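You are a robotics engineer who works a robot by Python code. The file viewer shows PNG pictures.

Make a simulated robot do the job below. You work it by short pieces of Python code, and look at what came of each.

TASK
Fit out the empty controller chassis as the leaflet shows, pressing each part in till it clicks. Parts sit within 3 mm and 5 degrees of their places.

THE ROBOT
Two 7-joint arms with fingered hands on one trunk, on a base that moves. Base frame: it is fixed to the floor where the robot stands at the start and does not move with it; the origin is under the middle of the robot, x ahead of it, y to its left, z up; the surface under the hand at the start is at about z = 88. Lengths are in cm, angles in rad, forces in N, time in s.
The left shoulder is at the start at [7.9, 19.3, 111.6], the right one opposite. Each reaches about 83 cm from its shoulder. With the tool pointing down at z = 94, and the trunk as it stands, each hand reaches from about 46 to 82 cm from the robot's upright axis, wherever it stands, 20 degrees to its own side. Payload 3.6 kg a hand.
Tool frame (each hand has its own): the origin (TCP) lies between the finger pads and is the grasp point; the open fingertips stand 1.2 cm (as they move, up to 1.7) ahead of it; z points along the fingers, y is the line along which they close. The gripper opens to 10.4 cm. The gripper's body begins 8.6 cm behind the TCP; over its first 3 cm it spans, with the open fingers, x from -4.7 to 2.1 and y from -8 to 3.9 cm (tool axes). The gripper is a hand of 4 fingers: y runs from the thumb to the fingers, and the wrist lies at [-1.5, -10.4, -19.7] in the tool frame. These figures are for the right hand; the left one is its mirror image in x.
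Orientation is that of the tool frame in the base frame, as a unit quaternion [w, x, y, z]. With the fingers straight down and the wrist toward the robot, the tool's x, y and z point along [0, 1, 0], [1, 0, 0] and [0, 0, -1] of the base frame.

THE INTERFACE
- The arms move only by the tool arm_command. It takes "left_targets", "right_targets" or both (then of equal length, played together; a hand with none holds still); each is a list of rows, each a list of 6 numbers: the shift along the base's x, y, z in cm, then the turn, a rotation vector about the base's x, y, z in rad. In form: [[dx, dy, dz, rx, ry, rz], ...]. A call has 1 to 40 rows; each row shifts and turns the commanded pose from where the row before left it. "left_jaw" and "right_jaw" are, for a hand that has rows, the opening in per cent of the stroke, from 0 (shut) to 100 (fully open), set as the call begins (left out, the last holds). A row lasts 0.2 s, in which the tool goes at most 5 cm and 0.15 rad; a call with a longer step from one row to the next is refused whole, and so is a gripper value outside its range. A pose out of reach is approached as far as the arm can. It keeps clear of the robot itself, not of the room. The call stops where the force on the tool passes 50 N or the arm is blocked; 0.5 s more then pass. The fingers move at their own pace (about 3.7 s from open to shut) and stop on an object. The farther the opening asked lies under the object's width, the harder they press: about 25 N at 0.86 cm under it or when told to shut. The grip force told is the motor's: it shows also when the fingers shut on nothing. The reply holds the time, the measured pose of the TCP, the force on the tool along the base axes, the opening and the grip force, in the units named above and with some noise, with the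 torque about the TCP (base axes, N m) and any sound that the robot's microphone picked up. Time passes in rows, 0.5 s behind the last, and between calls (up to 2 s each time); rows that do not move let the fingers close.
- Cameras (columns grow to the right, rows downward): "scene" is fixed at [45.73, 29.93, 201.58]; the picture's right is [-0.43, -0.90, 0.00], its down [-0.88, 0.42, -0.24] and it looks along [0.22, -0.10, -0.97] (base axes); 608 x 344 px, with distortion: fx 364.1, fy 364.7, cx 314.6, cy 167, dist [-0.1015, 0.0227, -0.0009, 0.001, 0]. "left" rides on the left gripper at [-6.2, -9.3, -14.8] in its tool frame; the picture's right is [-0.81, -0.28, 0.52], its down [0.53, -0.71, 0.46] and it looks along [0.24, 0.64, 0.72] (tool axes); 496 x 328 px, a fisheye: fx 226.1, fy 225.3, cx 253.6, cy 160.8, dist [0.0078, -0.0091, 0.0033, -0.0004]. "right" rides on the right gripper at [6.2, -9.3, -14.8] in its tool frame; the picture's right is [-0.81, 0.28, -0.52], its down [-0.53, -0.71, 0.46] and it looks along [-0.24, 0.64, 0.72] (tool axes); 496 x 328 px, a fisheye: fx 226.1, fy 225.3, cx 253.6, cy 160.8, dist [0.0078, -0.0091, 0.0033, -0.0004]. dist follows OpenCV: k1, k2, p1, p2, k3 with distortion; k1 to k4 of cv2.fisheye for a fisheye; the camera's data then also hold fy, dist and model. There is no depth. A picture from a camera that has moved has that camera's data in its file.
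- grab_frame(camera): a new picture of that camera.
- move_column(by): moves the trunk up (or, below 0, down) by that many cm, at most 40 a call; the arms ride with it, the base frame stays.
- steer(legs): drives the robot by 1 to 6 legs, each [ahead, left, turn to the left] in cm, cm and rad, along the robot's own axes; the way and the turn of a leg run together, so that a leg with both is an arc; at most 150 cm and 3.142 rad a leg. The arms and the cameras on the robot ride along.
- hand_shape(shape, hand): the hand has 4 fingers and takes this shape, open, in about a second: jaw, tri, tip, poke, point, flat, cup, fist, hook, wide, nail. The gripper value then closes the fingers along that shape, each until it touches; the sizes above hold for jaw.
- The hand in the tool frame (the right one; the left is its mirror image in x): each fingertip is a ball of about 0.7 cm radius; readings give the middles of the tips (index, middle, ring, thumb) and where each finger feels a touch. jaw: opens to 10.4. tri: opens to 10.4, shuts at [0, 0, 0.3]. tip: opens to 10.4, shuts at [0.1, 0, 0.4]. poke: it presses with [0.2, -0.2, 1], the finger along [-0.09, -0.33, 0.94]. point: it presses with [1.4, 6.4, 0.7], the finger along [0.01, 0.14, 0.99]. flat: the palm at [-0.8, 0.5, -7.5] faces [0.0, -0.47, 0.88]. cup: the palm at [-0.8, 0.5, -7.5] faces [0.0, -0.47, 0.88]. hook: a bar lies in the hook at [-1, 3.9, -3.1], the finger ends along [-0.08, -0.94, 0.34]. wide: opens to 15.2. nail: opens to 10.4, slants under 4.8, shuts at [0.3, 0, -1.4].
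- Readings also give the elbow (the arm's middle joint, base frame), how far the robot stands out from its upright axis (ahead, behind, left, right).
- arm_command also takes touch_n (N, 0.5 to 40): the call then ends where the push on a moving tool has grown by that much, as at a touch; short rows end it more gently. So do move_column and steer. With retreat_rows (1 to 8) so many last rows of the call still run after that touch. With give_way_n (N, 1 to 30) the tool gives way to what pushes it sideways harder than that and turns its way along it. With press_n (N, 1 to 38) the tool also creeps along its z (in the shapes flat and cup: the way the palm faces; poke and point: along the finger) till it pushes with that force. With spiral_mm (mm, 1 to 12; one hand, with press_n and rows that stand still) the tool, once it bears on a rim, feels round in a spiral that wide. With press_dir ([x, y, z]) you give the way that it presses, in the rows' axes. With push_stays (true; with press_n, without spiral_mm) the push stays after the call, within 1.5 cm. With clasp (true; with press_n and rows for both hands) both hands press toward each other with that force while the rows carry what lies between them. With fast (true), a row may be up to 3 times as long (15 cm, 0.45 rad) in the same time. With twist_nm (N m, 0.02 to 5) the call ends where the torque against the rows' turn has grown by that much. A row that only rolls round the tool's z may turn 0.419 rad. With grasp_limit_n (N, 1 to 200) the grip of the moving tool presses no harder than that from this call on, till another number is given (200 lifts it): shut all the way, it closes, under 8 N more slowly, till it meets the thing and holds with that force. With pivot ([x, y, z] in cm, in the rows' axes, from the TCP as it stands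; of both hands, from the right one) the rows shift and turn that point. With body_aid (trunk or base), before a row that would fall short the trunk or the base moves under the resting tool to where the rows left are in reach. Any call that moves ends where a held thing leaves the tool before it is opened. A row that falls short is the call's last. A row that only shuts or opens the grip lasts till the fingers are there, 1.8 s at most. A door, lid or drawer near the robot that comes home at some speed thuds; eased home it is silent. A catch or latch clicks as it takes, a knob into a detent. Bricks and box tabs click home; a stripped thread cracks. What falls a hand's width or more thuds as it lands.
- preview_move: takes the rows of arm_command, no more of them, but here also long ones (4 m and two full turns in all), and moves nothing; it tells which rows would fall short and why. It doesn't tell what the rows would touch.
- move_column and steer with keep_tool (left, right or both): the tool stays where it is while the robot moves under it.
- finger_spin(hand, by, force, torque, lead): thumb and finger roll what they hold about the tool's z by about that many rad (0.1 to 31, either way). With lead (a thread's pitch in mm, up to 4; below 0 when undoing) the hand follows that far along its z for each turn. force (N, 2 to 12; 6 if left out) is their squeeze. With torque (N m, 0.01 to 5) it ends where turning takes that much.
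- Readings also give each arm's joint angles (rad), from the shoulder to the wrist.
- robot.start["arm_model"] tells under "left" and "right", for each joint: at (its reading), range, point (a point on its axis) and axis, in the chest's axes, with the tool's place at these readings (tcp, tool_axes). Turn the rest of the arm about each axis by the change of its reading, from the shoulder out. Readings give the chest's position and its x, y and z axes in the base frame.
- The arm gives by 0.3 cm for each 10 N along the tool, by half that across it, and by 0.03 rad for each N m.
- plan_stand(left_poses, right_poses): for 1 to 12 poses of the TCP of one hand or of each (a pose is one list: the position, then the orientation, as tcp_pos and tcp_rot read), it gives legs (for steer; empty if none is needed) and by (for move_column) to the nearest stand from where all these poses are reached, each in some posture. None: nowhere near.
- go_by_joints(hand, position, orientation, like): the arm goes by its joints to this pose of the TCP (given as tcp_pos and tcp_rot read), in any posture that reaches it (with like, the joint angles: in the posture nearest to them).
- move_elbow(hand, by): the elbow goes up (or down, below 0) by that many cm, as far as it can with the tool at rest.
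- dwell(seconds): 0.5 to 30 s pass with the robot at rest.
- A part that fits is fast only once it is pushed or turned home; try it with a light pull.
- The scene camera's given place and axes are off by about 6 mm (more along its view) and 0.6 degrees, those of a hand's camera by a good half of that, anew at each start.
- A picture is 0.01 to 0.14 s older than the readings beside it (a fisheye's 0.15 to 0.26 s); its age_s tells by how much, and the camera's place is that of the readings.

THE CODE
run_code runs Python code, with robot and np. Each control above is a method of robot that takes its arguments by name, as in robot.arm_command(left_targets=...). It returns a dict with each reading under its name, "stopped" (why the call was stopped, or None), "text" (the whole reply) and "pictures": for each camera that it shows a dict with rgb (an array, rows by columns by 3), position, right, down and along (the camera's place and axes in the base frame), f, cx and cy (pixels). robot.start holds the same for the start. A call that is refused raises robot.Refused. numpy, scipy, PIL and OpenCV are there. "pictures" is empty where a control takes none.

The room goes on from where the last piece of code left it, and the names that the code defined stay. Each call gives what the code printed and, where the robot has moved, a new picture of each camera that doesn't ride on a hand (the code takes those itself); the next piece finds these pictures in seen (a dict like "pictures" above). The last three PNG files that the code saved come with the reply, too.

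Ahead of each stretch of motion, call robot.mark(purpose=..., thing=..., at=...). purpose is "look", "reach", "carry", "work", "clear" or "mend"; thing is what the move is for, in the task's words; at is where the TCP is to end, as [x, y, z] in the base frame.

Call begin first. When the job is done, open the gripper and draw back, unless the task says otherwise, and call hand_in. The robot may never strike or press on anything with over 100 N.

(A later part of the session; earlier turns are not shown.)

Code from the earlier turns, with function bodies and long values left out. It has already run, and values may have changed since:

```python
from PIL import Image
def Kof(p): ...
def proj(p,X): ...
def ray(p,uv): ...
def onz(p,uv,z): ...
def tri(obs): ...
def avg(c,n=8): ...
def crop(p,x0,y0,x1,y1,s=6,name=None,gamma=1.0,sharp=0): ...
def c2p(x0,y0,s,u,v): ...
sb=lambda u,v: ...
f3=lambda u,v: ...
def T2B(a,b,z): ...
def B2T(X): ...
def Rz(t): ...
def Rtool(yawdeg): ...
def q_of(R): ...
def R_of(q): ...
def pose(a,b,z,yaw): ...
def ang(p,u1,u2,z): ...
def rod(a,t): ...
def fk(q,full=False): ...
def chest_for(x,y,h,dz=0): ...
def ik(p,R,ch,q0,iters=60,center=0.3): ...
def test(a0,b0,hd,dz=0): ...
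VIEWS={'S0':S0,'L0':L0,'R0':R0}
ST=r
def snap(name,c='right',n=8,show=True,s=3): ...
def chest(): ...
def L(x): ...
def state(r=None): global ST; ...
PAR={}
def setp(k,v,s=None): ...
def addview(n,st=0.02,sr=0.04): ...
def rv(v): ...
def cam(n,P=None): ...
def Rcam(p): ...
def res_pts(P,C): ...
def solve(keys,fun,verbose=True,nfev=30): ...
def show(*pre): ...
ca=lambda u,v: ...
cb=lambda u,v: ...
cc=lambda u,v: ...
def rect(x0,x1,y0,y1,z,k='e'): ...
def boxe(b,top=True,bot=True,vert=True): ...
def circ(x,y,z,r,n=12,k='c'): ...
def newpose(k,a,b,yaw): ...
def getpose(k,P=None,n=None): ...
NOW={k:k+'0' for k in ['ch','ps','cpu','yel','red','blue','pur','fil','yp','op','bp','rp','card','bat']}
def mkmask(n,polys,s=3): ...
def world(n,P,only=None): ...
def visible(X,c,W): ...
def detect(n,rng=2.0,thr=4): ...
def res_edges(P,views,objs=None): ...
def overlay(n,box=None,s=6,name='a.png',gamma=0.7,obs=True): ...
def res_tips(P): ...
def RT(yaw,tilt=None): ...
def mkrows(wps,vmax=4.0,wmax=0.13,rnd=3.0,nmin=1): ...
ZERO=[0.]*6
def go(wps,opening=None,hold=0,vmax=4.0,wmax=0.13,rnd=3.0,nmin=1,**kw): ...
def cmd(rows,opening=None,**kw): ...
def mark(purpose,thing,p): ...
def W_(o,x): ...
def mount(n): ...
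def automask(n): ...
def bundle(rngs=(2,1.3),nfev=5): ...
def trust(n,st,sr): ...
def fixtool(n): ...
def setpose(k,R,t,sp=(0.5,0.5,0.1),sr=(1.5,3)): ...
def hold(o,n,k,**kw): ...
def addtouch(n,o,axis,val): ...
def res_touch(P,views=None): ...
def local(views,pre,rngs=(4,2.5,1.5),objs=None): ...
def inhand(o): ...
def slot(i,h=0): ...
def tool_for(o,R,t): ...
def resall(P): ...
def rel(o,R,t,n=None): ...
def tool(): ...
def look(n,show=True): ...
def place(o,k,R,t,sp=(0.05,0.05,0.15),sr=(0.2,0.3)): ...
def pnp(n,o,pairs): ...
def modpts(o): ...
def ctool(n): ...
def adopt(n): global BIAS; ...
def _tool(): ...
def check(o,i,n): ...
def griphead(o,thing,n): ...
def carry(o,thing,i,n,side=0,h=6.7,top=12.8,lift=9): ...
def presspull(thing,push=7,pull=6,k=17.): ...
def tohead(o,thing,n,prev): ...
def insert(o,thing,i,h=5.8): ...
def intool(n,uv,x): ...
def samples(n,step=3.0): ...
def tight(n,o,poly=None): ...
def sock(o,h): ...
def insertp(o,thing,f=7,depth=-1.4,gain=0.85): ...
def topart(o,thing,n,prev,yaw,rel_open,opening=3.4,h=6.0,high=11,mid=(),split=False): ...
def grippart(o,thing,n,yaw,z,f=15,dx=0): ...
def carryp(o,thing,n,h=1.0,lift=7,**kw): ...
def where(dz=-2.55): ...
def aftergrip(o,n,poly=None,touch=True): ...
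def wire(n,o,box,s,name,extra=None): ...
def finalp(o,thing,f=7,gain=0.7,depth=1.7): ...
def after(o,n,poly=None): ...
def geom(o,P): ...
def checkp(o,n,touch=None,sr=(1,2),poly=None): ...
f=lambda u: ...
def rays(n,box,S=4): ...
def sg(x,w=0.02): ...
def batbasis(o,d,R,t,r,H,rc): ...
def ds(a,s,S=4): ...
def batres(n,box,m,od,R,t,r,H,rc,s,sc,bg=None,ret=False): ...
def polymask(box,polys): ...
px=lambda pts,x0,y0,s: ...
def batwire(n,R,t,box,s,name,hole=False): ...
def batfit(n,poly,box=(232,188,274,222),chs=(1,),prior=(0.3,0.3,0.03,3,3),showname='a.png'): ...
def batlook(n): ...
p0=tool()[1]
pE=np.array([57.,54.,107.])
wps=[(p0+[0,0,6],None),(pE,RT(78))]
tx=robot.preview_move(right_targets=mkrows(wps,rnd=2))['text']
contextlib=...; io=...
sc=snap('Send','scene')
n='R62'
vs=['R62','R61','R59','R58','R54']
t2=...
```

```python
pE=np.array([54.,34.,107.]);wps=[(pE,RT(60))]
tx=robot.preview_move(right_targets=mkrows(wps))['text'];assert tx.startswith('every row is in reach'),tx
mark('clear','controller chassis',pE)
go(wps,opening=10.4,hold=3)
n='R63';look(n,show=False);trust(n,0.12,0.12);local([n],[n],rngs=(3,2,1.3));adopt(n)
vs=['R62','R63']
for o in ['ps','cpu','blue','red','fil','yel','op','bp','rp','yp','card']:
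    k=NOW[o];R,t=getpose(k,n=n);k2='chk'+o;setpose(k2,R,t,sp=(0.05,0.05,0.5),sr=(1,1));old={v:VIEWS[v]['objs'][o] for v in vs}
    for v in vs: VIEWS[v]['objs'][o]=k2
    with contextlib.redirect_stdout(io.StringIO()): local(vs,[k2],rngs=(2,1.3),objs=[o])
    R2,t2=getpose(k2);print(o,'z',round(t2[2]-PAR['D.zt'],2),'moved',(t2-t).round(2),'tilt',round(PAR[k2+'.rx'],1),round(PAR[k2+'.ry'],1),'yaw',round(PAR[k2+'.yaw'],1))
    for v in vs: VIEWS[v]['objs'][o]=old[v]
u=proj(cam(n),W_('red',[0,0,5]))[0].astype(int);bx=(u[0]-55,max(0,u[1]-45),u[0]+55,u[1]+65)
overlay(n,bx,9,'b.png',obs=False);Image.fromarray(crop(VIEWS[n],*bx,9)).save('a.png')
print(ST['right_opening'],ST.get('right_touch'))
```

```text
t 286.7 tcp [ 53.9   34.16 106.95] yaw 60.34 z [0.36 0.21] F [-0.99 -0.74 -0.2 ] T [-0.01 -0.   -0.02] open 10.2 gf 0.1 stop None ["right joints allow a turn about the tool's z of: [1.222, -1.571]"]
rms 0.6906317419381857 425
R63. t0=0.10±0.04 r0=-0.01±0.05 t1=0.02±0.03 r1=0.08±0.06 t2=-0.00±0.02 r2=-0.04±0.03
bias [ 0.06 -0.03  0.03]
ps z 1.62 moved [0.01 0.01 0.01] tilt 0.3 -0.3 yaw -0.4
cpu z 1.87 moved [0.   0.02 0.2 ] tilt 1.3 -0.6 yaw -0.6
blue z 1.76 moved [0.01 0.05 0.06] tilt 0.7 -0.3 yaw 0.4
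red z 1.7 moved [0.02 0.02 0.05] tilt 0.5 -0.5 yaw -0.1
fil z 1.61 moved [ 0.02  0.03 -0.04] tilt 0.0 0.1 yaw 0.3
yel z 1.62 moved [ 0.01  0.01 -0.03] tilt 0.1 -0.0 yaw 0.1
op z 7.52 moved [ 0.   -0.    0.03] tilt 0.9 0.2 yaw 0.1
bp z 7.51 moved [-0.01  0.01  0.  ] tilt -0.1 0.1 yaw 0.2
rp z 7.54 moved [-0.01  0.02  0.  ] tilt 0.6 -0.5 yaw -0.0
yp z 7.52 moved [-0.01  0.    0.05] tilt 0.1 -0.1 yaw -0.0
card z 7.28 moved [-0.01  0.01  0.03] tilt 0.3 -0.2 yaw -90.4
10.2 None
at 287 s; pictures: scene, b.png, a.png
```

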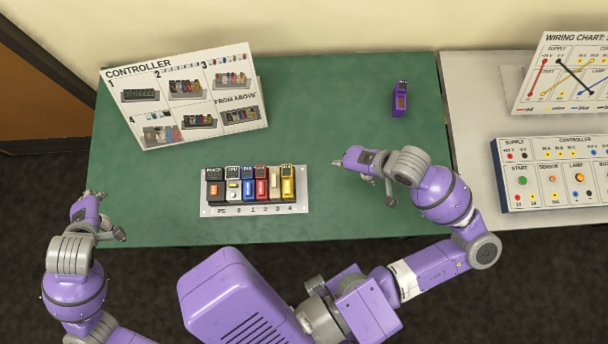

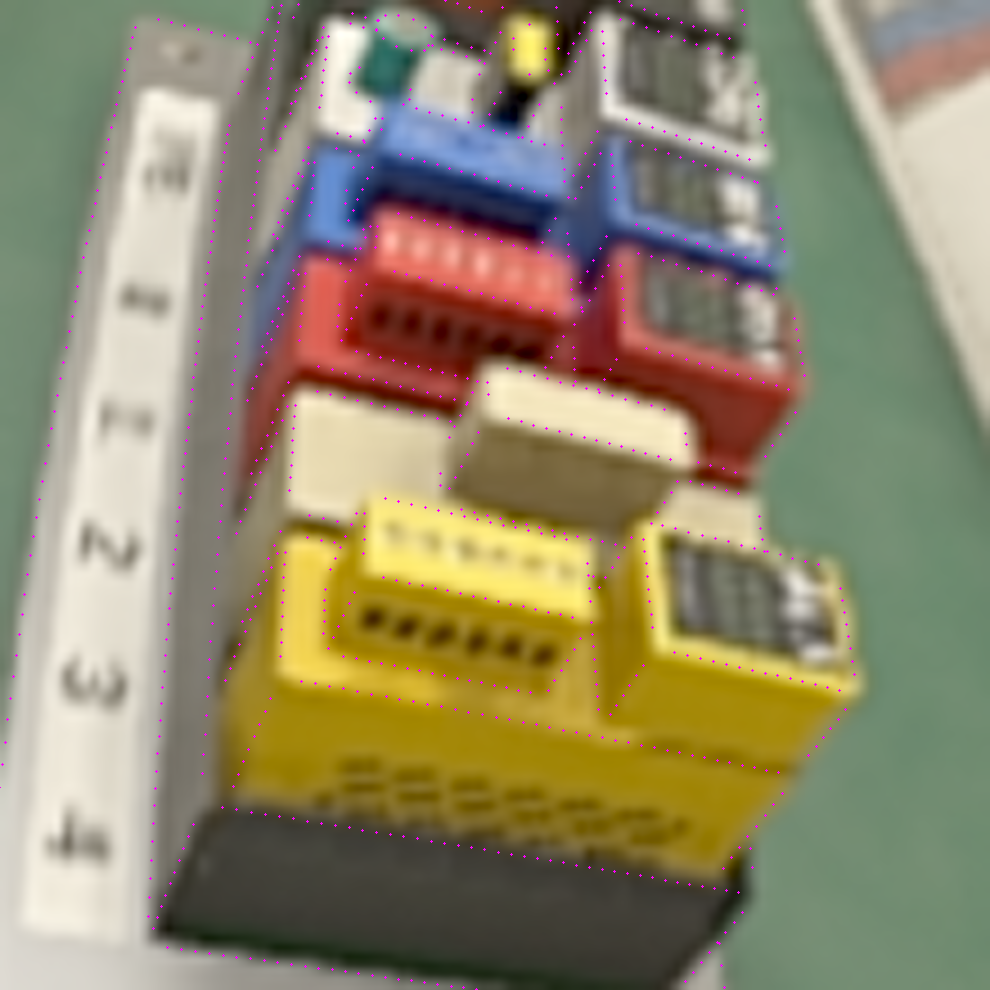

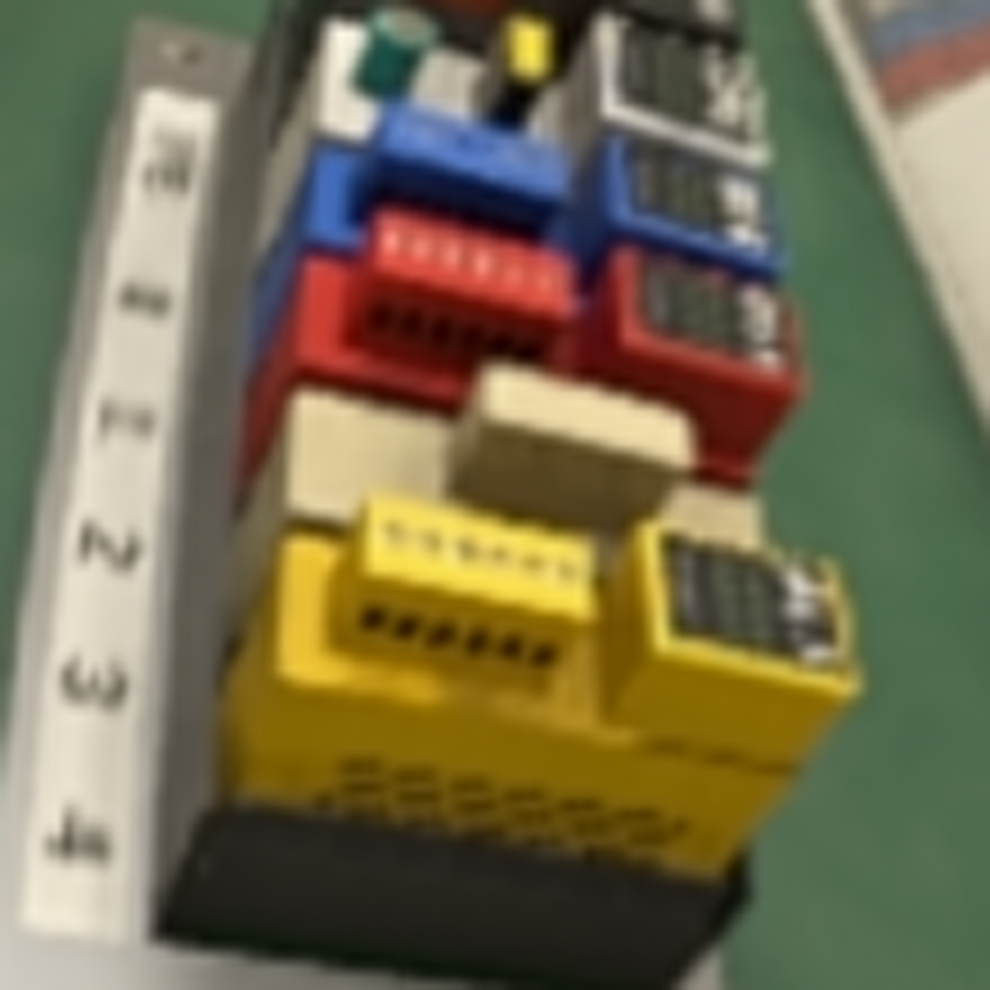

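Request:
hand_in()

```text
Handed in.
```

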